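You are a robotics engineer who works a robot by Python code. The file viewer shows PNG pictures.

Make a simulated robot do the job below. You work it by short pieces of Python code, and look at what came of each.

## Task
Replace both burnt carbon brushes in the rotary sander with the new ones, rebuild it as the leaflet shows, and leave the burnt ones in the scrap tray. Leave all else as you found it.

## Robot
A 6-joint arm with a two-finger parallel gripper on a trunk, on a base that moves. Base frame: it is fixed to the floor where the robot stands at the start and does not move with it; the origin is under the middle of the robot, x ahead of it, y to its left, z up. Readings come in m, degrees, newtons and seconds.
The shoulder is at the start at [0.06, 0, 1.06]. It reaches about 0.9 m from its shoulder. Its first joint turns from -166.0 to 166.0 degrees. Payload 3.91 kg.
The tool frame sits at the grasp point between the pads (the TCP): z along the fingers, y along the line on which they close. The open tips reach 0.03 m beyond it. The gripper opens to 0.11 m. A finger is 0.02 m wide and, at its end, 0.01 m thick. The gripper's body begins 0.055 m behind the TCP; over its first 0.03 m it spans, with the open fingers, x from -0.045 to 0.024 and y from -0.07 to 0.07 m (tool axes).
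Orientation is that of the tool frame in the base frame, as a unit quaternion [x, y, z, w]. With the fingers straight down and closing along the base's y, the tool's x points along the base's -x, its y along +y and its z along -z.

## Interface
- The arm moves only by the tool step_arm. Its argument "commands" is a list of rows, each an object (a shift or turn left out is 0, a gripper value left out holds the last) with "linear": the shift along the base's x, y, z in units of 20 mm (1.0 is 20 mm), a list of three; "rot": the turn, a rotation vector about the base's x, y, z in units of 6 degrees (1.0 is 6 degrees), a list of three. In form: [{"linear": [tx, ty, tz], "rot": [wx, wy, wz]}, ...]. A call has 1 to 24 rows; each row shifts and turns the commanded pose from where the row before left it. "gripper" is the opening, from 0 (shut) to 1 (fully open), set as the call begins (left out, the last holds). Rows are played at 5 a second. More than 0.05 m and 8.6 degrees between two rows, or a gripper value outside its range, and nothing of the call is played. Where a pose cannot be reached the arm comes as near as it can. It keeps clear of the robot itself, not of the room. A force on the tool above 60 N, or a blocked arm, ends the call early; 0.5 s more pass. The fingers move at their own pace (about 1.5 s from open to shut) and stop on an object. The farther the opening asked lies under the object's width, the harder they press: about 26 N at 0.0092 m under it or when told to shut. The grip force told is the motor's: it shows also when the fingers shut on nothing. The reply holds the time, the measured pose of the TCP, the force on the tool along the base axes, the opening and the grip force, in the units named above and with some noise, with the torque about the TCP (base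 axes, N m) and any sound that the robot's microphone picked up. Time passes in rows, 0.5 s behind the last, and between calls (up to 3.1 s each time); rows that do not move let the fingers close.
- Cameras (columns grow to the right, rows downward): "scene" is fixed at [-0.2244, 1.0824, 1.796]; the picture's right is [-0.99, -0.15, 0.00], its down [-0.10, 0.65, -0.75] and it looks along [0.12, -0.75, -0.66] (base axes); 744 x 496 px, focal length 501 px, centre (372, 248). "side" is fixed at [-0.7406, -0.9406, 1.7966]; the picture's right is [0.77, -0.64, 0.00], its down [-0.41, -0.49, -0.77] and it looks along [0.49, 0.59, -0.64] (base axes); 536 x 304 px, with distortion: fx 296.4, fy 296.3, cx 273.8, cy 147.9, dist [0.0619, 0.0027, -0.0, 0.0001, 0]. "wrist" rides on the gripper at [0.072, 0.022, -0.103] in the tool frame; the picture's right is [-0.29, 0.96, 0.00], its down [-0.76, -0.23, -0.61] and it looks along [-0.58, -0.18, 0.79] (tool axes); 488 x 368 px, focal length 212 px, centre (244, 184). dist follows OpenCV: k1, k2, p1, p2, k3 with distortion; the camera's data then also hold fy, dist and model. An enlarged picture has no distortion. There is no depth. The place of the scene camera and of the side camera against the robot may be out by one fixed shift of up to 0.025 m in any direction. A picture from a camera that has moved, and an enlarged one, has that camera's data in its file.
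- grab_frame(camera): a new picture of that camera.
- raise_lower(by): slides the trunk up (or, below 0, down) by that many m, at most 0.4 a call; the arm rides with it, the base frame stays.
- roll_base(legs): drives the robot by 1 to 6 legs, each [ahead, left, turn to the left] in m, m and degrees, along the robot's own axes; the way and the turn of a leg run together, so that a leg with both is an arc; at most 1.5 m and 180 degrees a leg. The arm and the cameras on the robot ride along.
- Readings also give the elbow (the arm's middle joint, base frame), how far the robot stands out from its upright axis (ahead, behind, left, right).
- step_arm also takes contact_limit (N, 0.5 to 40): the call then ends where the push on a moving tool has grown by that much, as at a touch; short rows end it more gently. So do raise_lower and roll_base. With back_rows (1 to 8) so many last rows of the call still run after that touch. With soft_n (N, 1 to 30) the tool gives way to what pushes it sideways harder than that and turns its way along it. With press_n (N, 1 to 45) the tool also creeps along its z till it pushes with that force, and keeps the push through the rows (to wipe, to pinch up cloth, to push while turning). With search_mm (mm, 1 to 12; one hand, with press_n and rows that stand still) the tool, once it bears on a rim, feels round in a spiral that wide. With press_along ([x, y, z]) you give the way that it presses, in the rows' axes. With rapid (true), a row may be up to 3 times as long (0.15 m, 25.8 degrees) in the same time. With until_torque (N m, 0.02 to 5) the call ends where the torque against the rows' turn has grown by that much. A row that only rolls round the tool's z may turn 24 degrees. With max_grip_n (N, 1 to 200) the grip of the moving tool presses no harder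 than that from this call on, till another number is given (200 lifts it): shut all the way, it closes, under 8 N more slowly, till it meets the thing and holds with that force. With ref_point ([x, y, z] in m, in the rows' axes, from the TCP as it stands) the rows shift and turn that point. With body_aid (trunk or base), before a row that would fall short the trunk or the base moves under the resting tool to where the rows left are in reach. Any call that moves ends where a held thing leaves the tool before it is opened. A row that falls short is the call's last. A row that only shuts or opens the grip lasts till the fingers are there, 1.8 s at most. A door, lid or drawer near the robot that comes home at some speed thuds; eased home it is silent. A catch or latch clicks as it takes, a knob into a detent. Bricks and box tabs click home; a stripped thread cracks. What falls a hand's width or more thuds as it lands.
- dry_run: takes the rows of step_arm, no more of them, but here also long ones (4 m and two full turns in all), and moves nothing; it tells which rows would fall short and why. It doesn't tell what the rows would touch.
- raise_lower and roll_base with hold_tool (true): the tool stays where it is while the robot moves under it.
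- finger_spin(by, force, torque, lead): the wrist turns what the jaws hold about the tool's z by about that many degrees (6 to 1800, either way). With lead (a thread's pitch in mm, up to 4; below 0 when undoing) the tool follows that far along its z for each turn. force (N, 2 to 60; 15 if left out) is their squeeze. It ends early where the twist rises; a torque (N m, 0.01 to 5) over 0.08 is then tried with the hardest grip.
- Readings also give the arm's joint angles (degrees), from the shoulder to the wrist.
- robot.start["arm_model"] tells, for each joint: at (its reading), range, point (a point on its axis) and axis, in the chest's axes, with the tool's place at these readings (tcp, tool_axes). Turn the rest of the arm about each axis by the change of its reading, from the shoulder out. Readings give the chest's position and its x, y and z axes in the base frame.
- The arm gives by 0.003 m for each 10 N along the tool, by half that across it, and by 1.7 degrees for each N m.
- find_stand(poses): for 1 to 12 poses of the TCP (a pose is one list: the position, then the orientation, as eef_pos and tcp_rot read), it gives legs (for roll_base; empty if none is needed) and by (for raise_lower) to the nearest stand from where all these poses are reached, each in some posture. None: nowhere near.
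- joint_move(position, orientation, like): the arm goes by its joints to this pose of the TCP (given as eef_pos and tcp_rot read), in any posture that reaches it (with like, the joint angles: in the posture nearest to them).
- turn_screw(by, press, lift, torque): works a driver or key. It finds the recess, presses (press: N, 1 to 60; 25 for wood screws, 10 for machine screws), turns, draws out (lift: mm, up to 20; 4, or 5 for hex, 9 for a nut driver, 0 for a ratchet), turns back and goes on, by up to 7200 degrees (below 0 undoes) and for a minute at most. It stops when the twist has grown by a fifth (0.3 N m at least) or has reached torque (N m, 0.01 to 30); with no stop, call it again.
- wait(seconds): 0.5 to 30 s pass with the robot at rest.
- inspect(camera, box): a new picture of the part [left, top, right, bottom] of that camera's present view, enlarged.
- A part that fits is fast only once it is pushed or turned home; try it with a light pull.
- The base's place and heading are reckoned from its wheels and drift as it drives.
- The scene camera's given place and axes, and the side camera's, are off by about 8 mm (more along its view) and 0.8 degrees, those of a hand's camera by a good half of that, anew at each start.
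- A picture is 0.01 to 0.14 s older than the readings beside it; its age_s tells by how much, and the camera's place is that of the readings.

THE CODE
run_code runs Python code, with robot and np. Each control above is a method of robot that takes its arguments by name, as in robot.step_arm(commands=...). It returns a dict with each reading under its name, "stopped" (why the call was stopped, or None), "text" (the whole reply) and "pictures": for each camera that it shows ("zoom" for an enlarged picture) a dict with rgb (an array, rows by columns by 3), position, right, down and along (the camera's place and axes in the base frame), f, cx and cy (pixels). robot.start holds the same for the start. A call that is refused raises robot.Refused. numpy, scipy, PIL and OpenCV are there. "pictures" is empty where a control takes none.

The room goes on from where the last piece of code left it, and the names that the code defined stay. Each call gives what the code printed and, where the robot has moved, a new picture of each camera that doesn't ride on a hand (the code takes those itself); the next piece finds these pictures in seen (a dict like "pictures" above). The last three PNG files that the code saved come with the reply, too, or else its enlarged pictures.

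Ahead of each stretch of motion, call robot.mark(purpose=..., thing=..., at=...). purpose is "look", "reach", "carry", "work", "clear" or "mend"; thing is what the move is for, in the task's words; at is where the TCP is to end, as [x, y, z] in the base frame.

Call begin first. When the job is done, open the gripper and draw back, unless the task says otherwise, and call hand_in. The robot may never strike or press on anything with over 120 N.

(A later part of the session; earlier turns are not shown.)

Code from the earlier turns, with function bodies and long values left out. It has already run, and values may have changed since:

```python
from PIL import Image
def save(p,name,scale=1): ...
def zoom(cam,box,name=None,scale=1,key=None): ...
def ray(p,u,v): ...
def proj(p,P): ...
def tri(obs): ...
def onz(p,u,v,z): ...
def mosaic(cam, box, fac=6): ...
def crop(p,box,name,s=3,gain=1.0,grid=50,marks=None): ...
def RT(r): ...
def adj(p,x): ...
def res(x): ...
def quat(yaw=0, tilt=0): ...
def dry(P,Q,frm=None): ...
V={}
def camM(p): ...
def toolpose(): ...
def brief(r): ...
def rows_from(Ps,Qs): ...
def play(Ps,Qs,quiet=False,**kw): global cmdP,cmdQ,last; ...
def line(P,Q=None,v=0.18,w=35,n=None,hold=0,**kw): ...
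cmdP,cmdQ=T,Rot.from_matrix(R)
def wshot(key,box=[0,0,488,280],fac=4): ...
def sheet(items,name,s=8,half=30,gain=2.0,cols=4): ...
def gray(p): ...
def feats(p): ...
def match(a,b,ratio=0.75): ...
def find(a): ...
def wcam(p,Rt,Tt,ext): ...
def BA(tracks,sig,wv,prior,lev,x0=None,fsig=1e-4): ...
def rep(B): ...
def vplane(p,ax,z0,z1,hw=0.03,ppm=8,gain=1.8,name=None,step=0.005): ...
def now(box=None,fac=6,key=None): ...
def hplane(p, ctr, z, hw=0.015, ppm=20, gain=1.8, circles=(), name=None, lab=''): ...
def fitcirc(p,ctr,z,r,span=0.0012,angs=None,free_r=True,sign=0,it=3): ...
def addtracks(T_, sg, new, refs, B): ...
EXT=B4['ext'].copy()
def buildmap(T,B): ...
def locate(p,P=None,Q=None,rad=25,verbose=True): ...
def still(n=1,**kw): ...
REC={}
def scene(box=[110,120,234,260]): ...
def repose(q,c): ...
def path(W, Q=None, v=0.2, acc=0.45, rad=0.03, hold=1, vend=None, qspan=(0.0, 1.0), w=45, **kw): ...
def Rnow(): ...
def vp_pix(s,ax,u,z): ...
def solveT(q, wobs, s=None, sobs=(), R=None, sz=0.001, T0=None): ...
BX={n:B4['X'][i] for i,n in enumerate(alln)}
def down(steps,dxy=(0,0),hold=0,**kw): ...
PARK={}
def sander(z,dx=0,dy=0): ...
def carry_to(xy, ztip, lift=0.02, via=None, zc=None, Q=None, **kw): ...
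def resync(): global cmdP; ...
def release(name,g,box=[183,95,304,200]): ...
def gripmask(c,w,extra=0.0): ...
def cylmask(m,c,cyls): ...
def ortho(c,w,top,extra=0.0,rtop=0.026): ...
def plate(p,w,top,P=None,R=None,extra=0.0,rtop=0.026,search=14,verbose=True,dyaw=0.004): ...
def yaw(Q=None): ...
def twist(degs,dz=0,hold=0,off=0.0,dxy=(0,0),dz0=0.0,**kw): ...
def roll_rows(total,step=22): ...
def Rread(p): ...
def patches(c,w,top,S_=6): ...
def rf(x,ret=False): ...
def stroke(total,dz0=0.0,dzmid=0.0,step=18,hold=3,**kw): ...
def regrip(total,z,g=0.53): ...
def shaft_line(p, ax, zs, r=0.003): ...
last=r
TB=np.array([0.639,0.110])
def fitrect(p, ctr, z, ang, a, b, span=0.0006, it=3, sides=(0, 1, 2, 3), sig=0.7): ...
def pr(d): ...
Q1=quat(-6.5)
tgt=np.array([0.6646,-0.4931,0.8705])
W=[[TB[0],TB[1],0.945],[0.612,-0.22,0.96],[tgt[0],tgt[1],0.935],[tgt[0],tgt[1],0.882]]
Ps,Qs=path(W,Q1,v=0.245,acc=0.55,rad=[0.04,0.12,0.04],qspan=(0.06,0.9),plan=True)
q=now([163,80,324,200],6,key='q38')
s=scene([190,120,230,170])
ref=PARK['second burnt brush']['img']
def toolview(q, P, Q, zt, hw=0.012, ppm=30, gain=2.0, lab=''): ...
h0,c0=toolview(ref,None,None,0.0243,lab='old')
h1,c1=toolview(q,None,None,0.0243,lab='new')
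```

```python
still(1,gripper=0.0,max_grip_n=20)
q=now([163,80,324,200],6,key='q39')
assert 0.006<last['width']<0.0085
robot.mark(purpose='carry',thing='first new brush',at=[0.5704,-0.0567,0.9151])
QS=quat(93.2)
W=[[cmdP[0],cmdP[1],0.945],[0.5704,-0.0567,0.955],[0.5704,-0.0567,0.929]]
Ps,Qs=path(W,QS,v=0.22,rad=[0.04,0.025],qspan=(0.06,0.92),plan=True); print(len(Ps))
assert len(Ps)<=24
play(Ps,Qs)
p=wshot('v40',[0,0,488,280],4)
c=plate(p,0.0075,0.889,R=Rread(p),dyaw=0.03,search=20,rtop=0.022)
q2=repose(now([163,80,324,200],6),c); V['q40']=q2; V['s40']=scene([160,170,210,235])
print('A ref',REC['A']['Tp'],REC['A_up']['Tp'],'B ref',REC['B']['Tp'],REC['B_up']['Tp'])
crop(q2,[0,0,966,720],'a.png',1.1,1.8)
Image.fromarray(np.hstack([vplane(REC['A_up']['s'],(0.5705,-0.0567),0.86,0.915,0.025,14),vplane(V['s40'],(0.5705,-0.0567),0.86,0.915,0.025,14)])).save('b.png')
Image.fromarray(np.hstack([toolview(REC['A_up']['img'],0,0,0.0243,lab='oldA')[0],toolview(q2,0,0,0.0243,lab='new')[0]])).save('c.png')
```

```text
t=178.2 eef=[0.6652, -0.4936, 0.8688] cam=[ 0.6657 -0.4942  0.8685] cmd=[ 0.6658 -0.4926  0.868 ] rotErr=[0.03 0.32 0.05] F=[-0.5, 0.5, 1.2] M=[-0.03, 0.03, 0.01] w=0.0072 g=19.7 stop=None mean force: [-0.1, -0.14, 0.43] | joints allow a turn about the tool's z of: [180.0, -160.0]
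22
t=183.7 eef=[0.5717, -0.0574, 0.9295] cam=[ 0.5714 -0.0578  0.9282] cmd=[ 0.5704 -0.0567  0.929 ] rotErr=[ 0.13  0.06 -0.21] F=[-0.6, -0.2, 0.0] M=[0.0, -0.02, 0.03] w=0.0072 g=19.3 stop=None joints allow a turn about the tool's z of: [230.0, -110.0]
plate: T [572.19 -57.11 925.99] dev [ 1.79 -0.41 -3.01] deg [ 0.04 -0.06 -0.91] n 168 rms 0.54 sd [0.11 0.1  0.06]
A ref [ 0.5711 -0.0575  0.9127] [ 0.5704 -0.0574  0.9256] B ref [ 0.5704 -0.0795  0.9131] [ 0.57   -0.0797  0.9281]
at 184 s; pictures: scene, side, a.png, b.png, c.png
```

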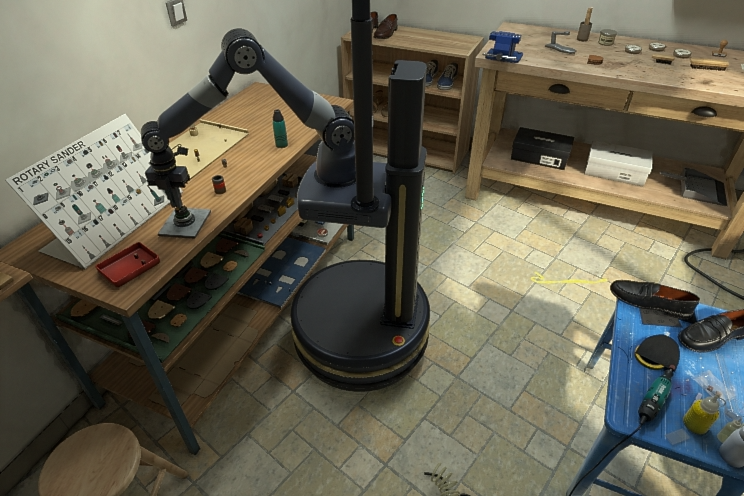

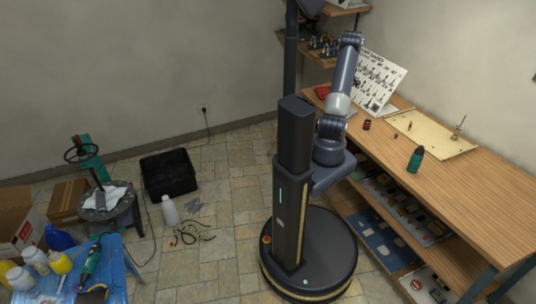

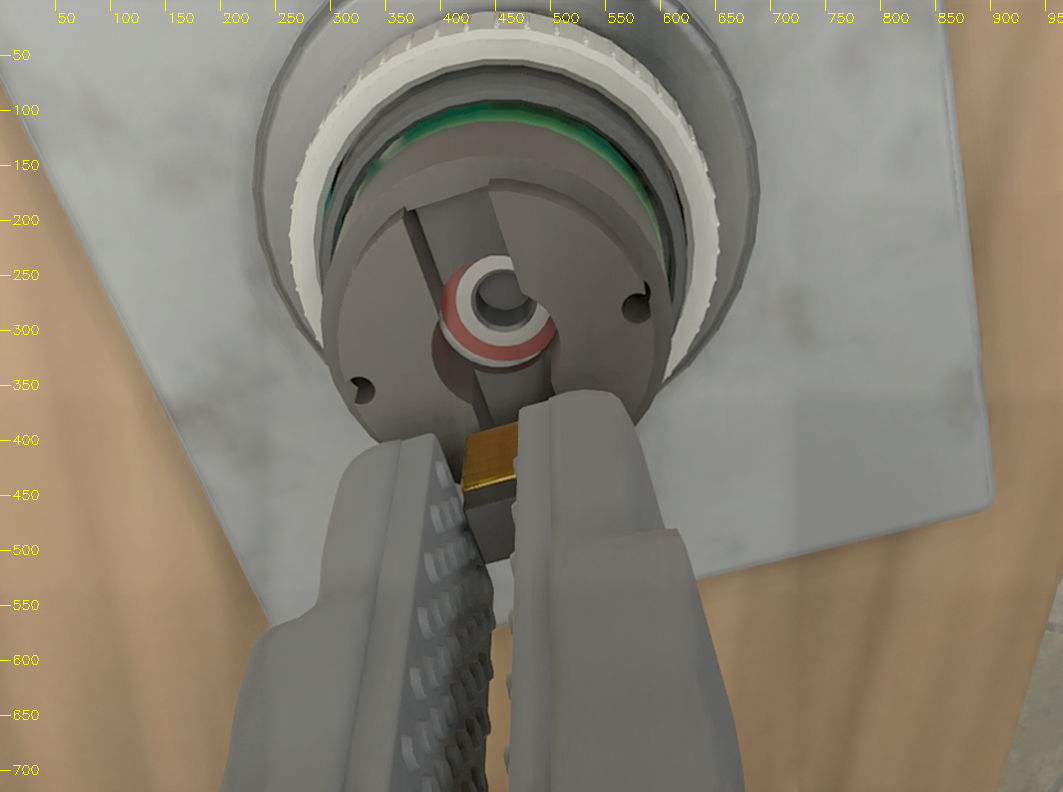

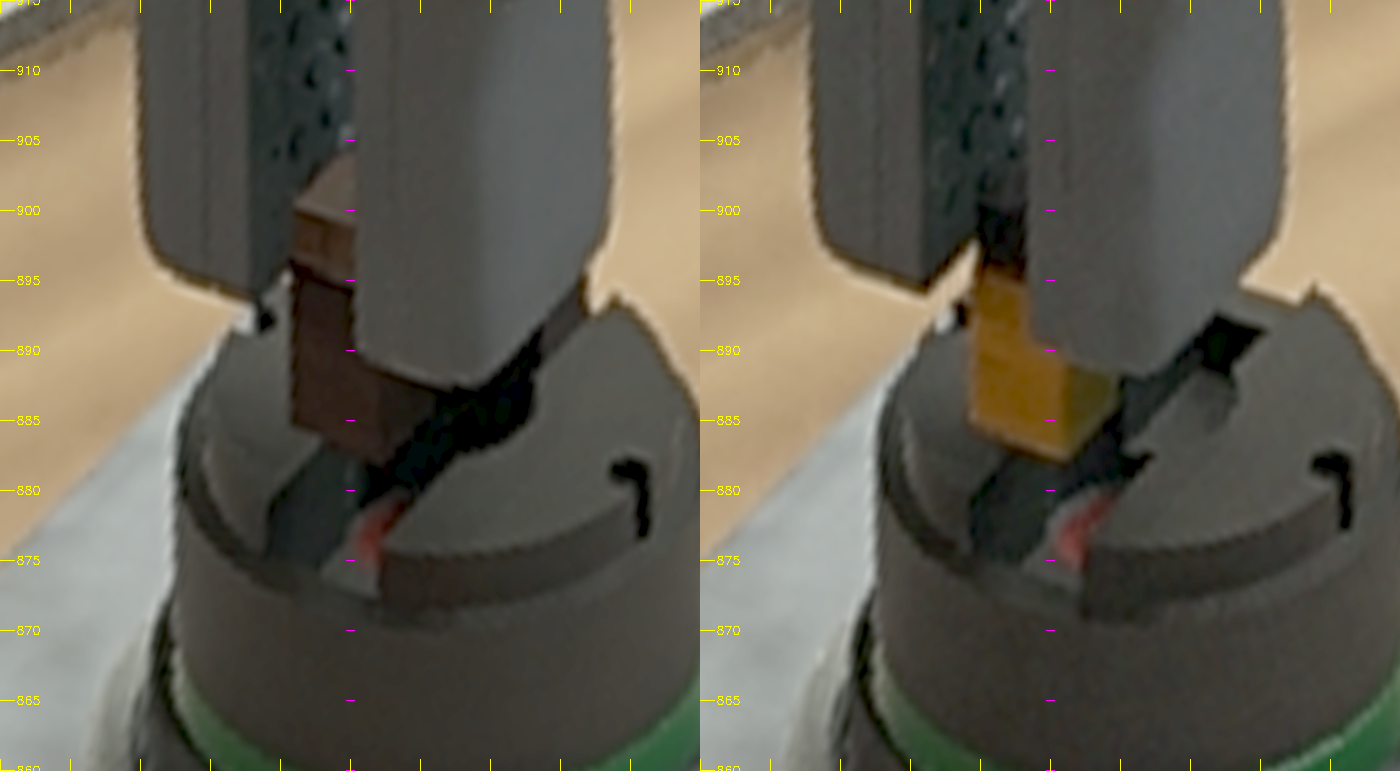

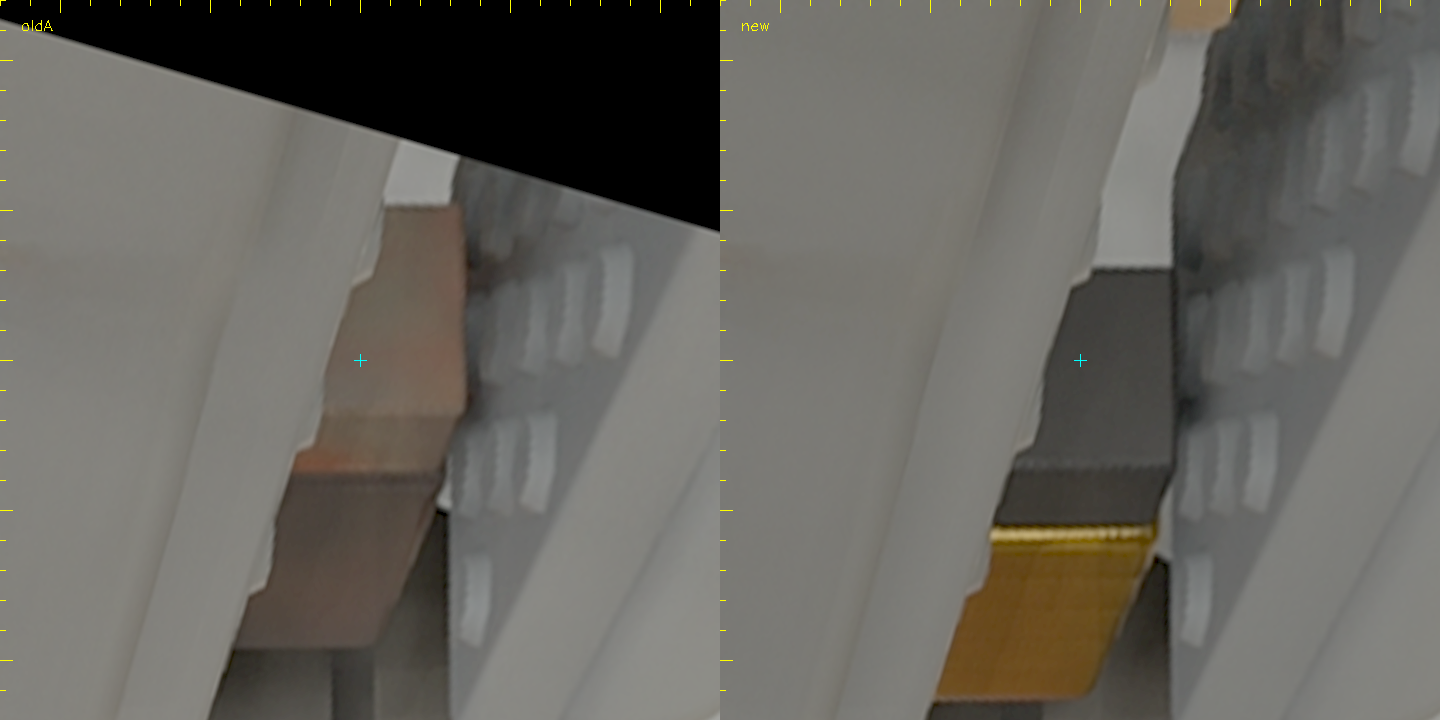

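```python
q2=V['q40']
cc,res=fitcirc(q2,(0.5704,-0.0674),0.882,0.0167,angs=list(range(-75,55,4))+list(range(130,255,4)),span=0.001); print(cc*1000,res)
cc2,res=fitcirc(q2,(0.5704,-0.0674),0.882,0.0072,angs=list(range(-40,40,4))+list(range(140,220,4)),span=0.001); print(cc2*1000,res)
h1=hplane(q2,(0.5704,-0.0674),0.882,0.02,18,2.0,circles=[cc,cc2],lab='882')
h2=hplane(q2,(0.5704,-0.0674),0.8775,0.02,18,2.0,lab='877.5')
Image.fromarray(np.hstack([h1,h2])).save('a.png')
h1=hplane(REC['A']['img'],(0.5704,-0.0674),0.8888,0.02,18,2.0,lab='A held 888.8')
h2=hplane(REC['B']['img'],(0.5704,-0.0674),0.8888,0.02,18,2.0,lab='B held 888.8')
Image.fromarray(np.hstack([h1,h2])).save('b.png')
print(V['q29'].keys())
Image.fromarray(np.hstack([crop(V['q29'],[0,0,900,900],None,1.2,2.0),])).save('c.png')
```

```text
[570.5765 -67.7177  16.8941] 0.0301212336834875
[570.6041 -67.7046   6.9474] 0.021921971715090548
dict_keys(['f', 'cx', 'cy', 'rgb', 'position', 'right', 'down', 'along', 'Rt', 'Tt'])
at 184 s; pictures: a.png, b.png, c.png
```

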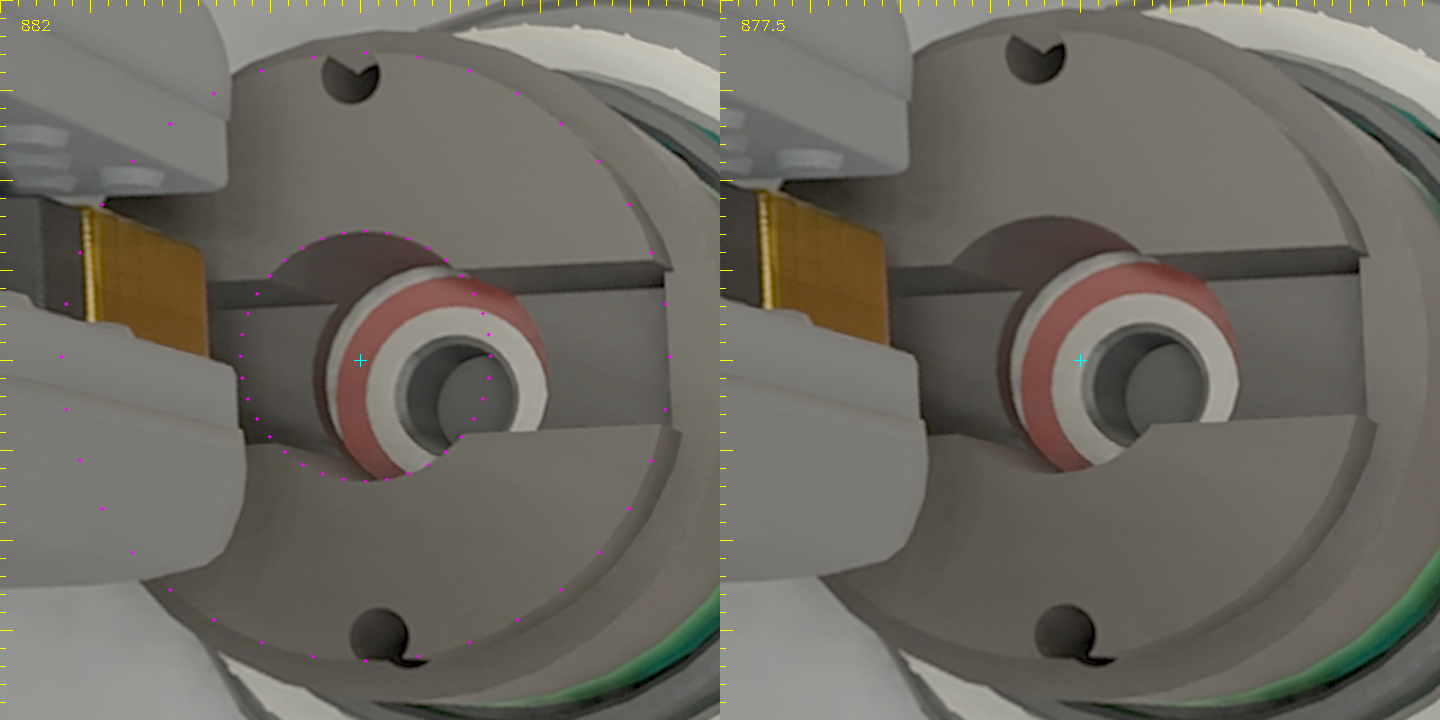

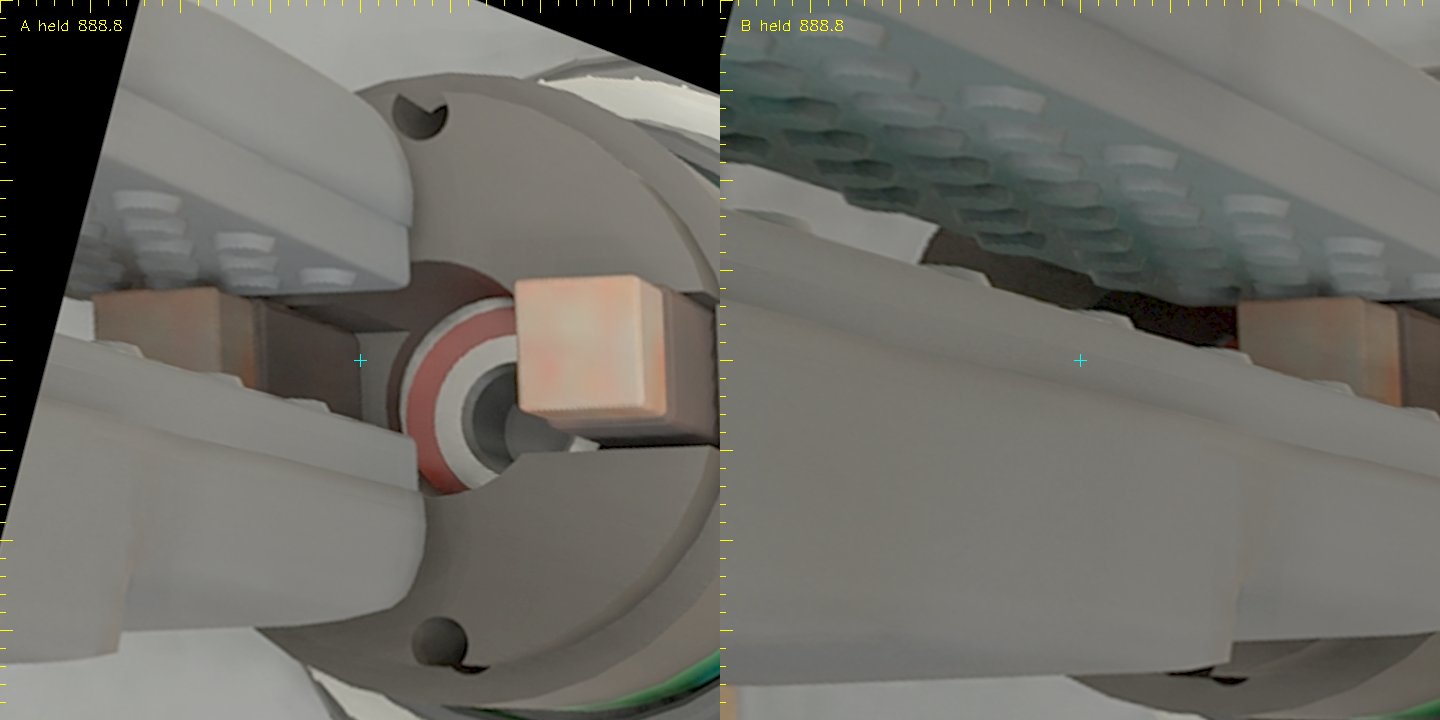

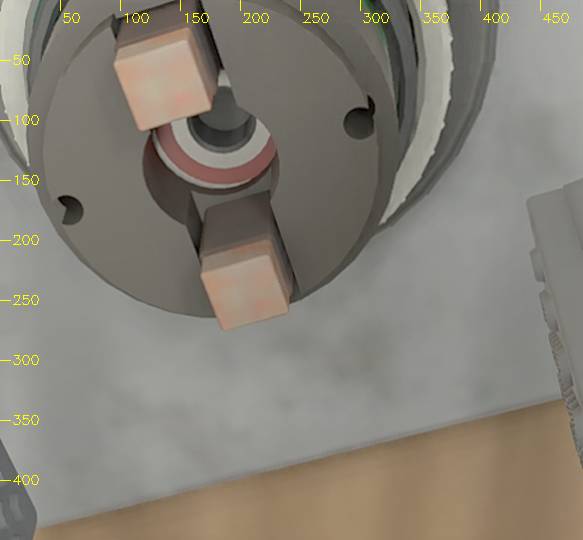

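```python
def chk(key,w=0.0075,top=0.889,box=[163,80,324,200],rtop=0.022):
    p=wshot('v'+key,[0,0,488,280],4)
    c=plate(p,w,top,R=Rread(p),dyaw=0.03,search=20,rtop=rtop)
    q=repose(now(box,6),c); V['q'+key]=q
    return q
line(cmdP+[-0.0019,0.0004,-0.0020],n=2)
q=chk('41')
cc,res=fitcirc(q,(0.5704,-0.0674),0.882,0.0167,angs=list(range(-75,45,4))+list(range(140,255,4)),span=0.001); print(cc*1000,res)
hplane(q,(0.5704,-0.0624),0.882,0.016,26,2.0,circles=[cc],lab='882',name='a.png')
V['s41']=scene([160,170,210,235])
Image.fromarray(np.hstack([vplane(REC['A_up']['s'],(0.5705,-0.0567),0.86,0.915,0.025,14),vplane(V['s41'],(0.5705,-0.0567),0.86,0.915,0.025,14)])).save('b.png')
```

```text
t=184.4 eef=[0.5711, -0.0563, 0.9276] cam=[ 0.5695 -0.0579  0.9271] cmd=[ 0.5685 -0.0563  0.927 ] rotErr=[ 0.03  0.03 -0.09] F=[-0.3, -0.7, -0.2] M=[0.0, 0.01, 0.03] w=0.0072 g=20.4 stop=None joints allow a turn about the tool's z of: [230.0, -110.0]
plate: T [569.35 -55.95 924.54] dev [ 0.85  0.35 -2.46] deg [ 0.34 -0.04 -0.98] n 177 rms 0.54 sd [0.1  0.15 0.07]
[570.5591 -67.8745  16.9018] 0.02818404491777886
at 184 s; pictures: scene, side, a.png, b.png
```

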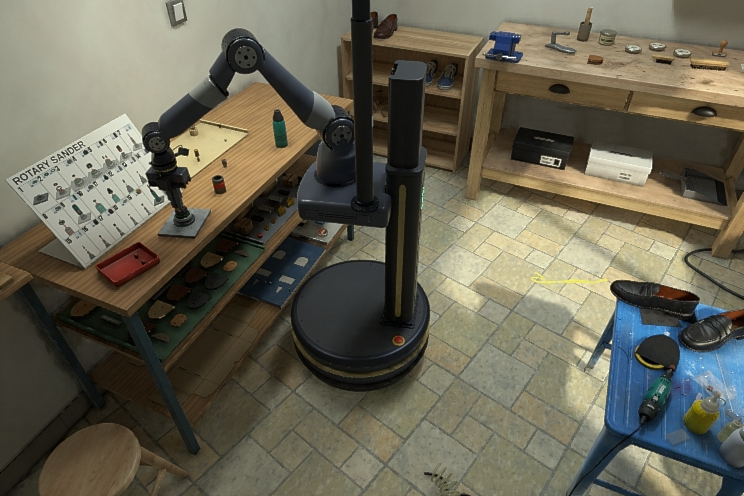

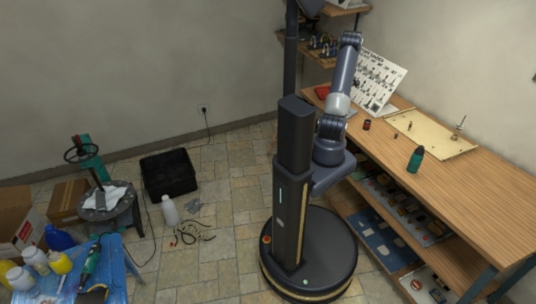

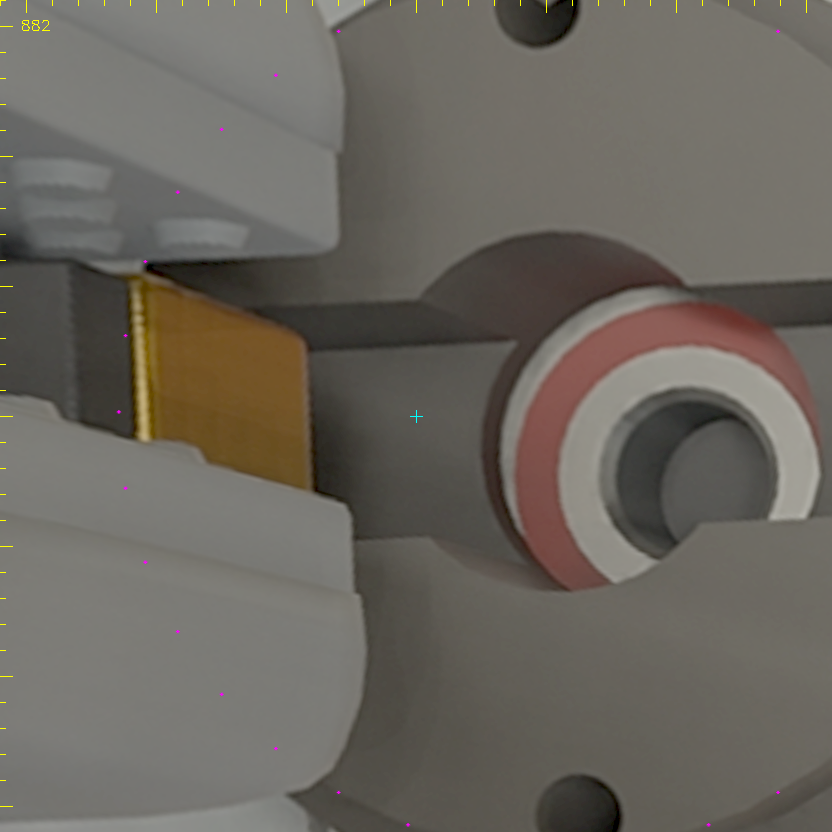

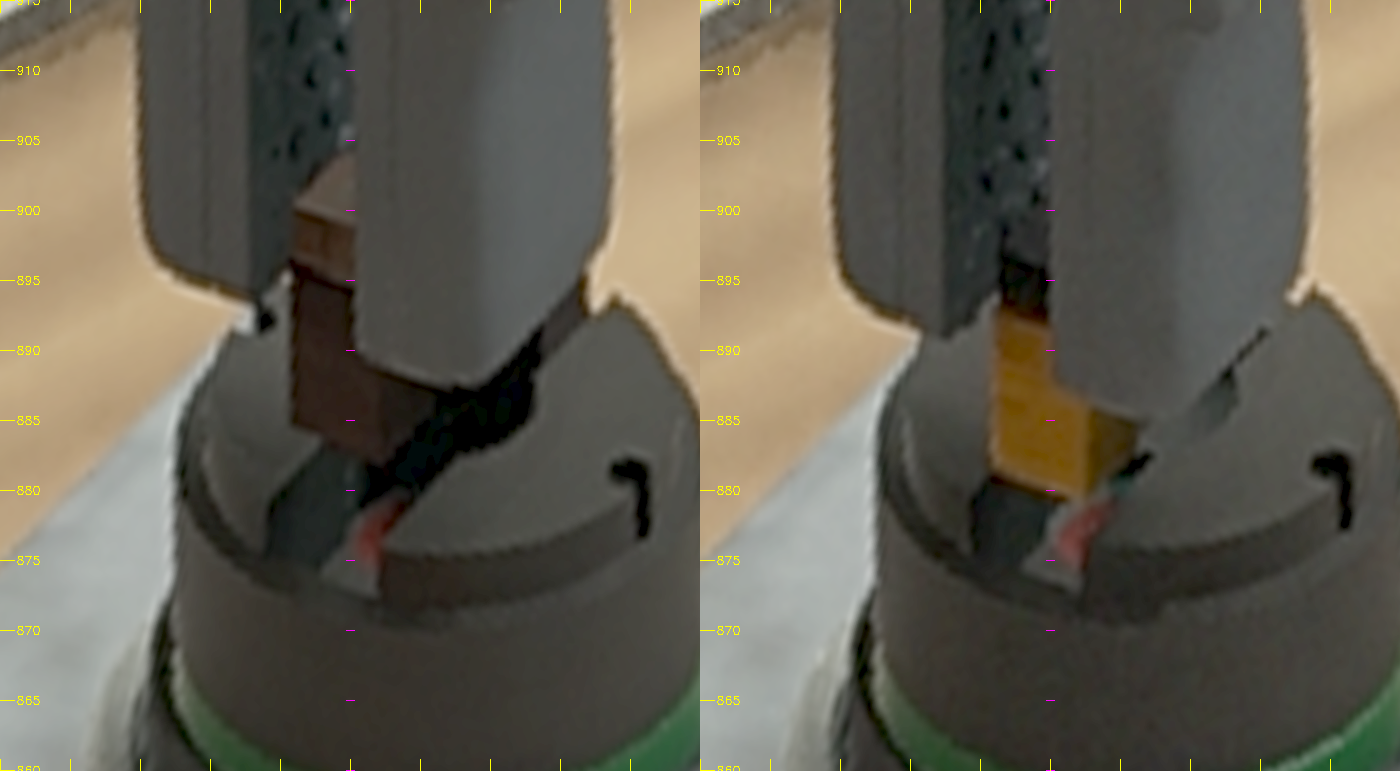

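```python
r=down([0.5,1.5,2.0],dxy=(0.0009,-0.0009),contact_limit=2.5,hold=0)
if r['stopped']: resync()
q=chk('42')
cc,res=fitcirc(q,(0.5704,-0.0674),0.882,0.0167,angs=list(range(-75,45,4))+list(range(140,255,4)),span=0.001); print(cc*1000,res)
hplane(q,(0.5704,-0.0624),0.882,0.016,26,2.0,circles=[cc],lab='882',name='a.png')
V['s42']=scene([160,170,210,235])
Image.fromarray(np.hstack([vplane(REC['A_up']['s'],(0.5705,-0.0567),0.86,0.915,0.025,14),vplane(V['s42'],(0.5705,-0.0567),0.86,0.915,0.025,14)])).save('b.png')
```

```text
t=185.8 eef=[0.569, -0.0583, 0.9252] cam=[ 0.5695 -0.0568  0.9246] cmd=[ 0.5694 -0.0572  0.923 ] rotErr=[ 0.02  0.12 -0.12] F=[0.3, 0.2, -0.3] M=[-0.01, 0.03, -0.02] w=0.0072 g=20.2 stop=stopped in row 3: the force on the tool changed by as much as was asked; the commanded pose now lies on the row's line, as far along as the tool got joints allow a turn about the tool's z of: [230.0, -110.0] | stopped in row 3: the force on the tool changed by as much as was asked; the commanded pose now lies on the row's line, as far along as the tool got
resync z [ 0.5694 -0.0572  0.9245]
plate: T [569.87 -56.99 922.26] dev [ 0.47  0.21 -2.24] deg [ 0.13 -0.03 -1.03] n 162 rms 0.65 sd [0.1  0.14 0.06]
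[570.5391 -67.8364  16.8841] 0.0308243675226633
at 186 s; pictures: scene, side, a.png, b.png
```

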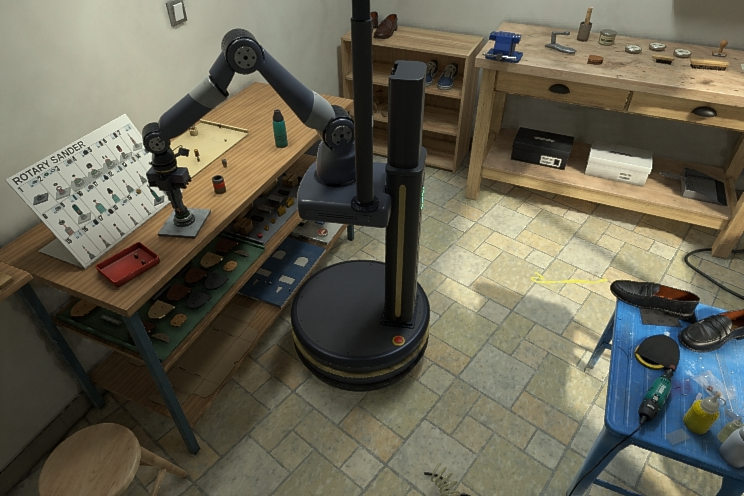

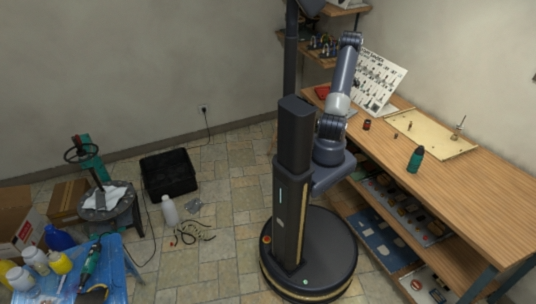

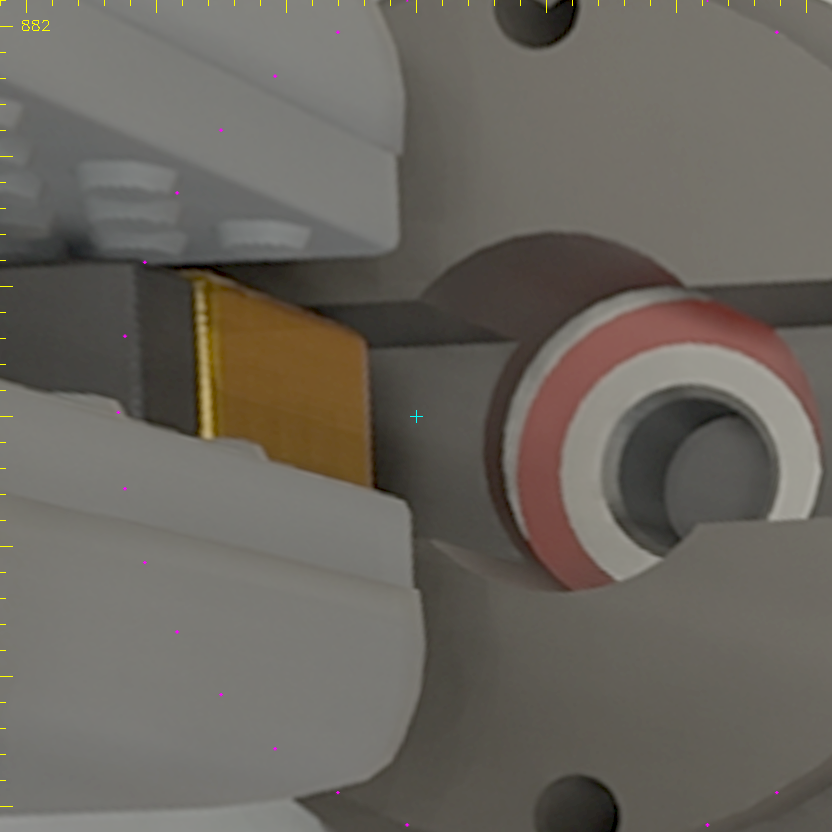

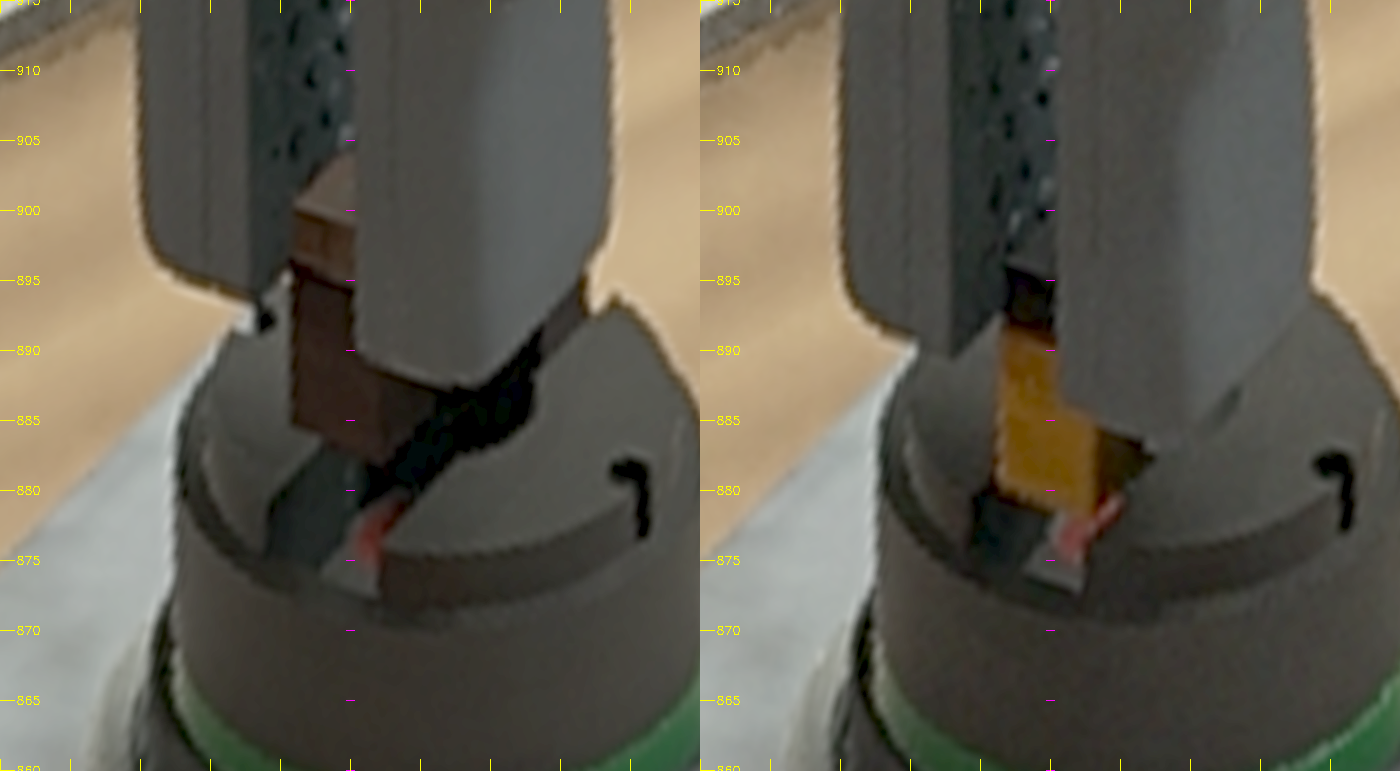

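```python
r=down([-0.2,1.0,2.0,2.5,2.0,1.5,1.0],dxy=(0.0008,0.0001),contact_limit=3.0,hold=0)
if r['stopped']: resync()
q=chk('43')
hplane(q,(0.5704,-0.0624),0.882,0.016,26,2.0,lab='882',name='a.png')
V['s43']=scene([160,170,210,235])
Image.fromarray(np.hstack([vplane(REC['A_up']['s'],(0.5705,-0.0567),0.86,0.915,0.025,14),vplane(V['s43'],(0.5705,-0.0567),0.86,0.915,0.025,14)])).save('b.png')
```

```text
t=187.4 eef=[0.571, -0.0587, 0.9155] cam=[ 0.5714 -0.0593  0.9165] cmd=[ 0.5702 -0.0571  0.9147] rotErr=[ 0.13  0.04 -0.17] F=[0.6, -0.9, 0.6] M=[-0.02, -0.03, -0.01] w=0.0072 g=19.8 stop=None joints allow a turn about the tool's z of: [230.0, -110.0]
plate: T [570.63 -57.09 912.89] dev [ 0.43  0.01 -1.8 ] deg [ 0.03 -0.05 -0.93] n 175 rms 0.53 sd [0.08 0.08 0.05]
at 187 s; pictures: scene, side, a.png, b.png
```

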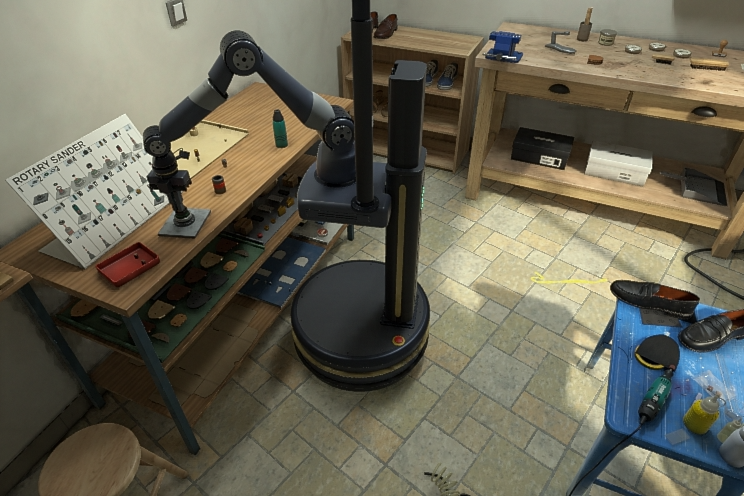

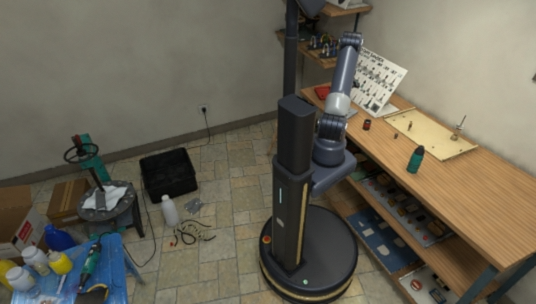

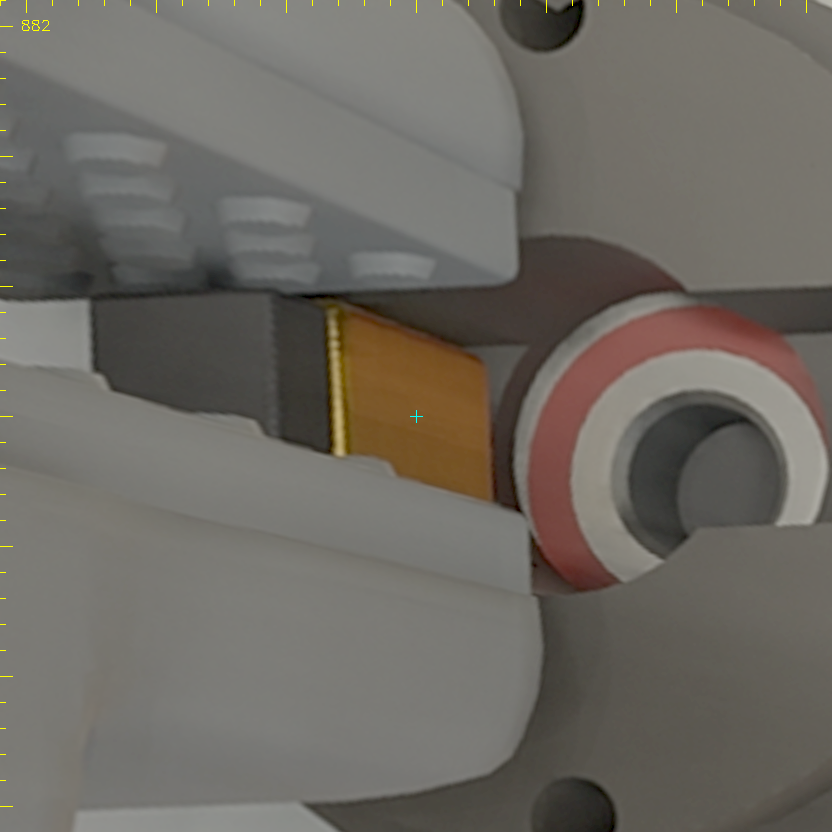

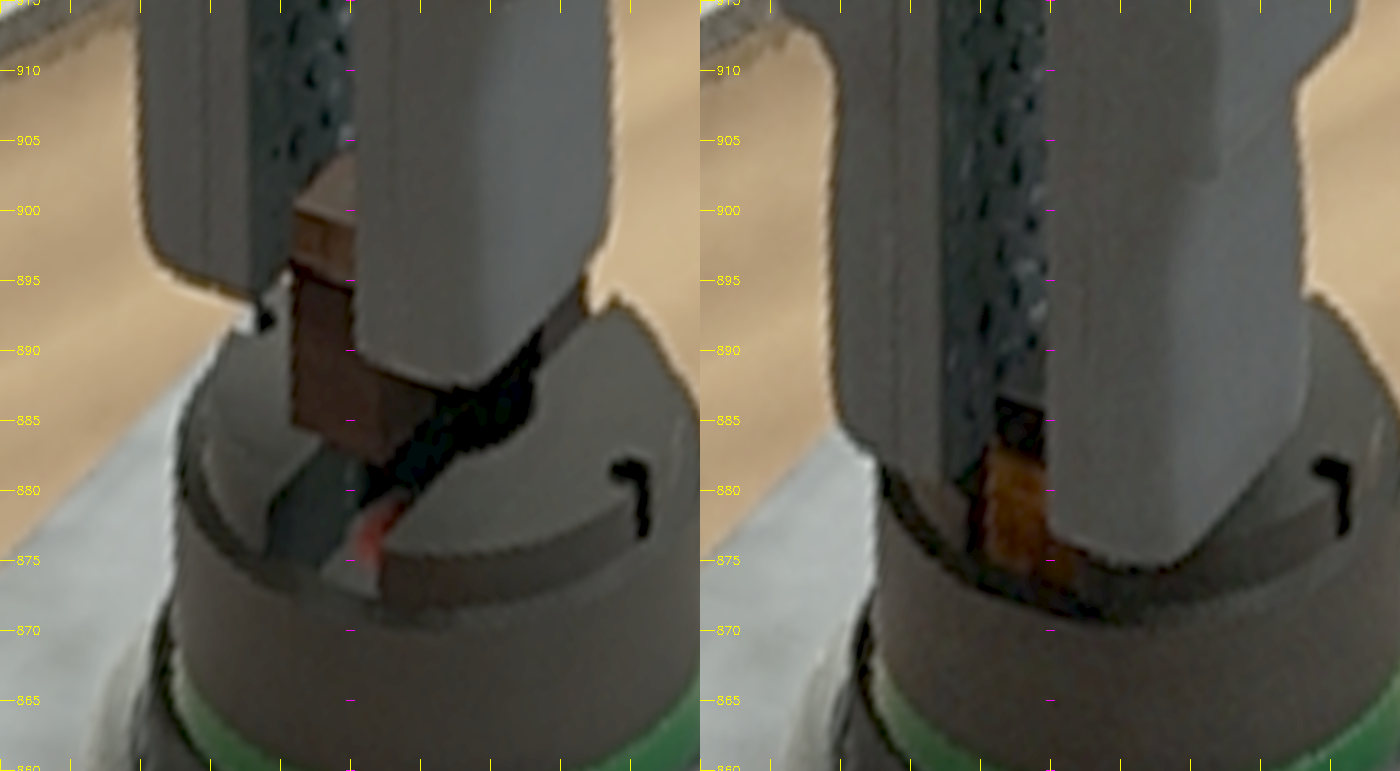

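```python
ims=[]
for k in ('q29','q30'):
    p=V[k]; print(k,p.get('Tt'))
    ims.append(hplane(p,(0.5704,-0.0640),0.8728,0.013,20,2.2,lab=k))
ims.append(hplane(V['q43'],(0.5704,-0.0640),0.8728,0.013,20,2.2,lab='now'))
Image.fromarray(np.hstack(ims)).save('a.png')
Image.fromarray(np.hstack([hplane(V['q29'],(0.5704,-0.0674),0.8888,0.02,18,2.0),hplane(V['q29'],(0.5704,-0.0674),0.882,0.02,18,2.0)])).save('b.png')
```

```text
q29 [ 0.568  -0.055   0.9325]
q30 [ 0.5705 -0.0589  0.9129]
at 187 s; pictures: a.png, b.png
```

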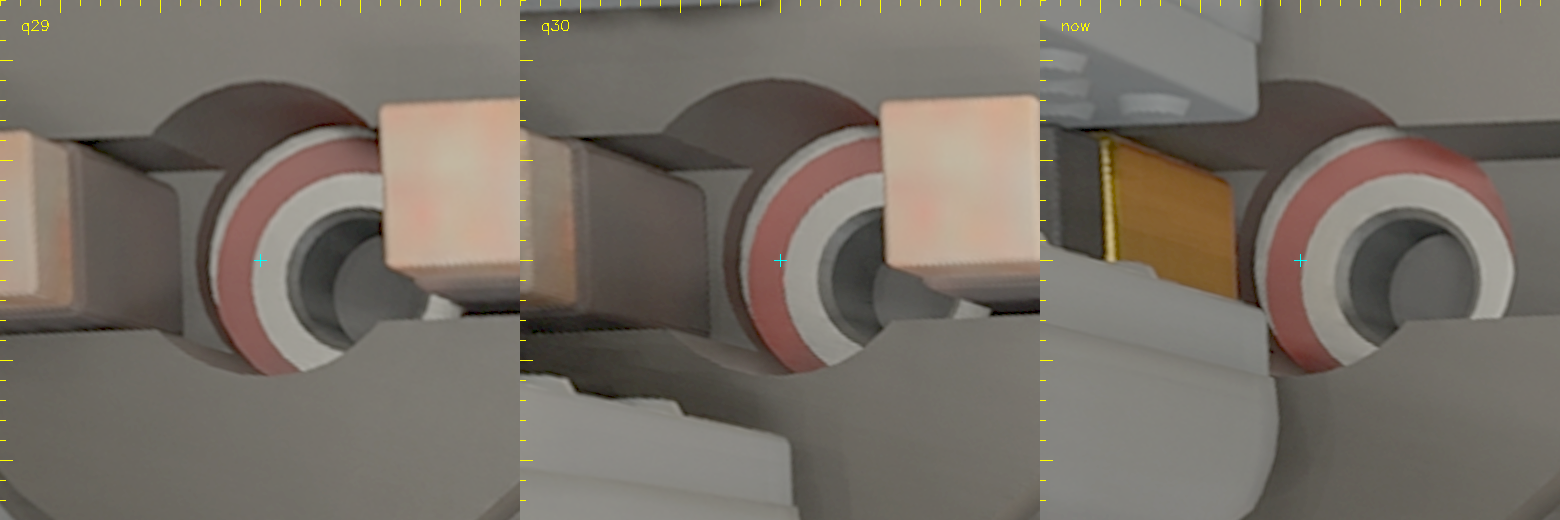

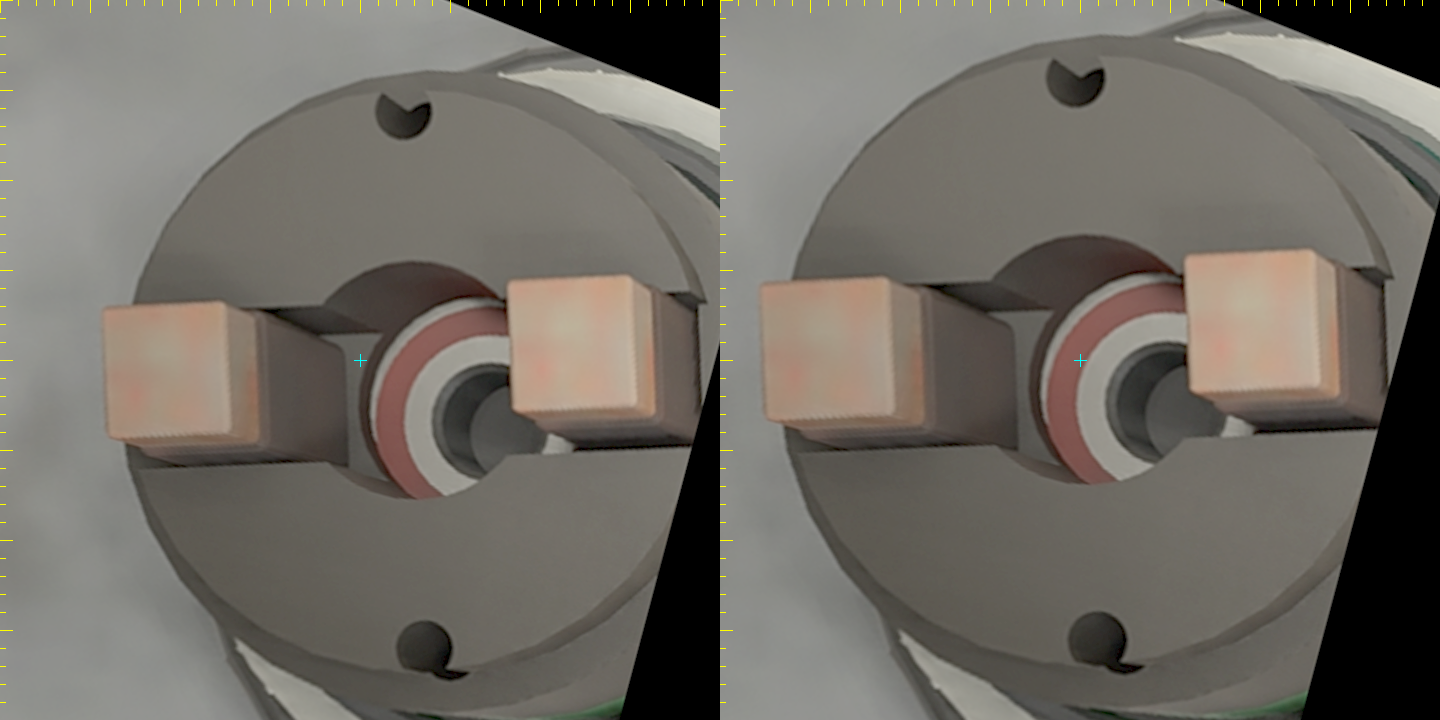

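```python
robot.mark(purpose='work',thing='first new brush',at=[0.5702,-0.0565,0.914])
r=down([0.1,0.6,0.6],dxy=(-0.0001,0.0006),contact_limit=2.5,hold=0)
if r['stopped']: resync()
q=chk('44')
ims=[hplane(V[k],(0.5704,-0.0620),0.8728,0.013,20,2.2,lab=k) for k in ('q30','q43','q44')]
Image.fromarray(np.hstack(ims)).save('a.png')
Image.fromarray(np.hstack([toolview(V['q40'],0,0,0.0243,lab='before')[0],toolview(q,0,0,0.0243,lab='now')[0]])).save('c.png')
```

```text
t=188.7 eef=[0.5707, -0.0588, 0.9155] cam=[ 0.5711 -0.0594  0.9165] cmd=[ 0.5701 -0.0565  0.9134] rotErr=[ 0.14  0.09 -0.17] F=[0.4, -0.7, -0.4] M=[0.01, 0.0, -0.01] w=0.0072 g=20.8 stop=stopped in row 3: the force on the tool changed by as much as was asked; the commanded pose now lies on the row's line, as far along as the tool got joints allow a turn about the tool's z of: [230.0, -110.0] | stopped in row 3: the force on the tool changed by as much as was asked; the commanded pose now lies on the row's line, as far along as the tool got
resync z [ 0.5701 -0.0565  0.9156]
plate: T [570.37 -57.32 912.91] dev [ 0.27 -0.82 -2.67] deg [ 0.11 -0.05 -0.94] n 163 rms 0.55 sd [0.09 0.12 0.06]
at 189 s; pictures: scene, side, a.png, c.png
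```

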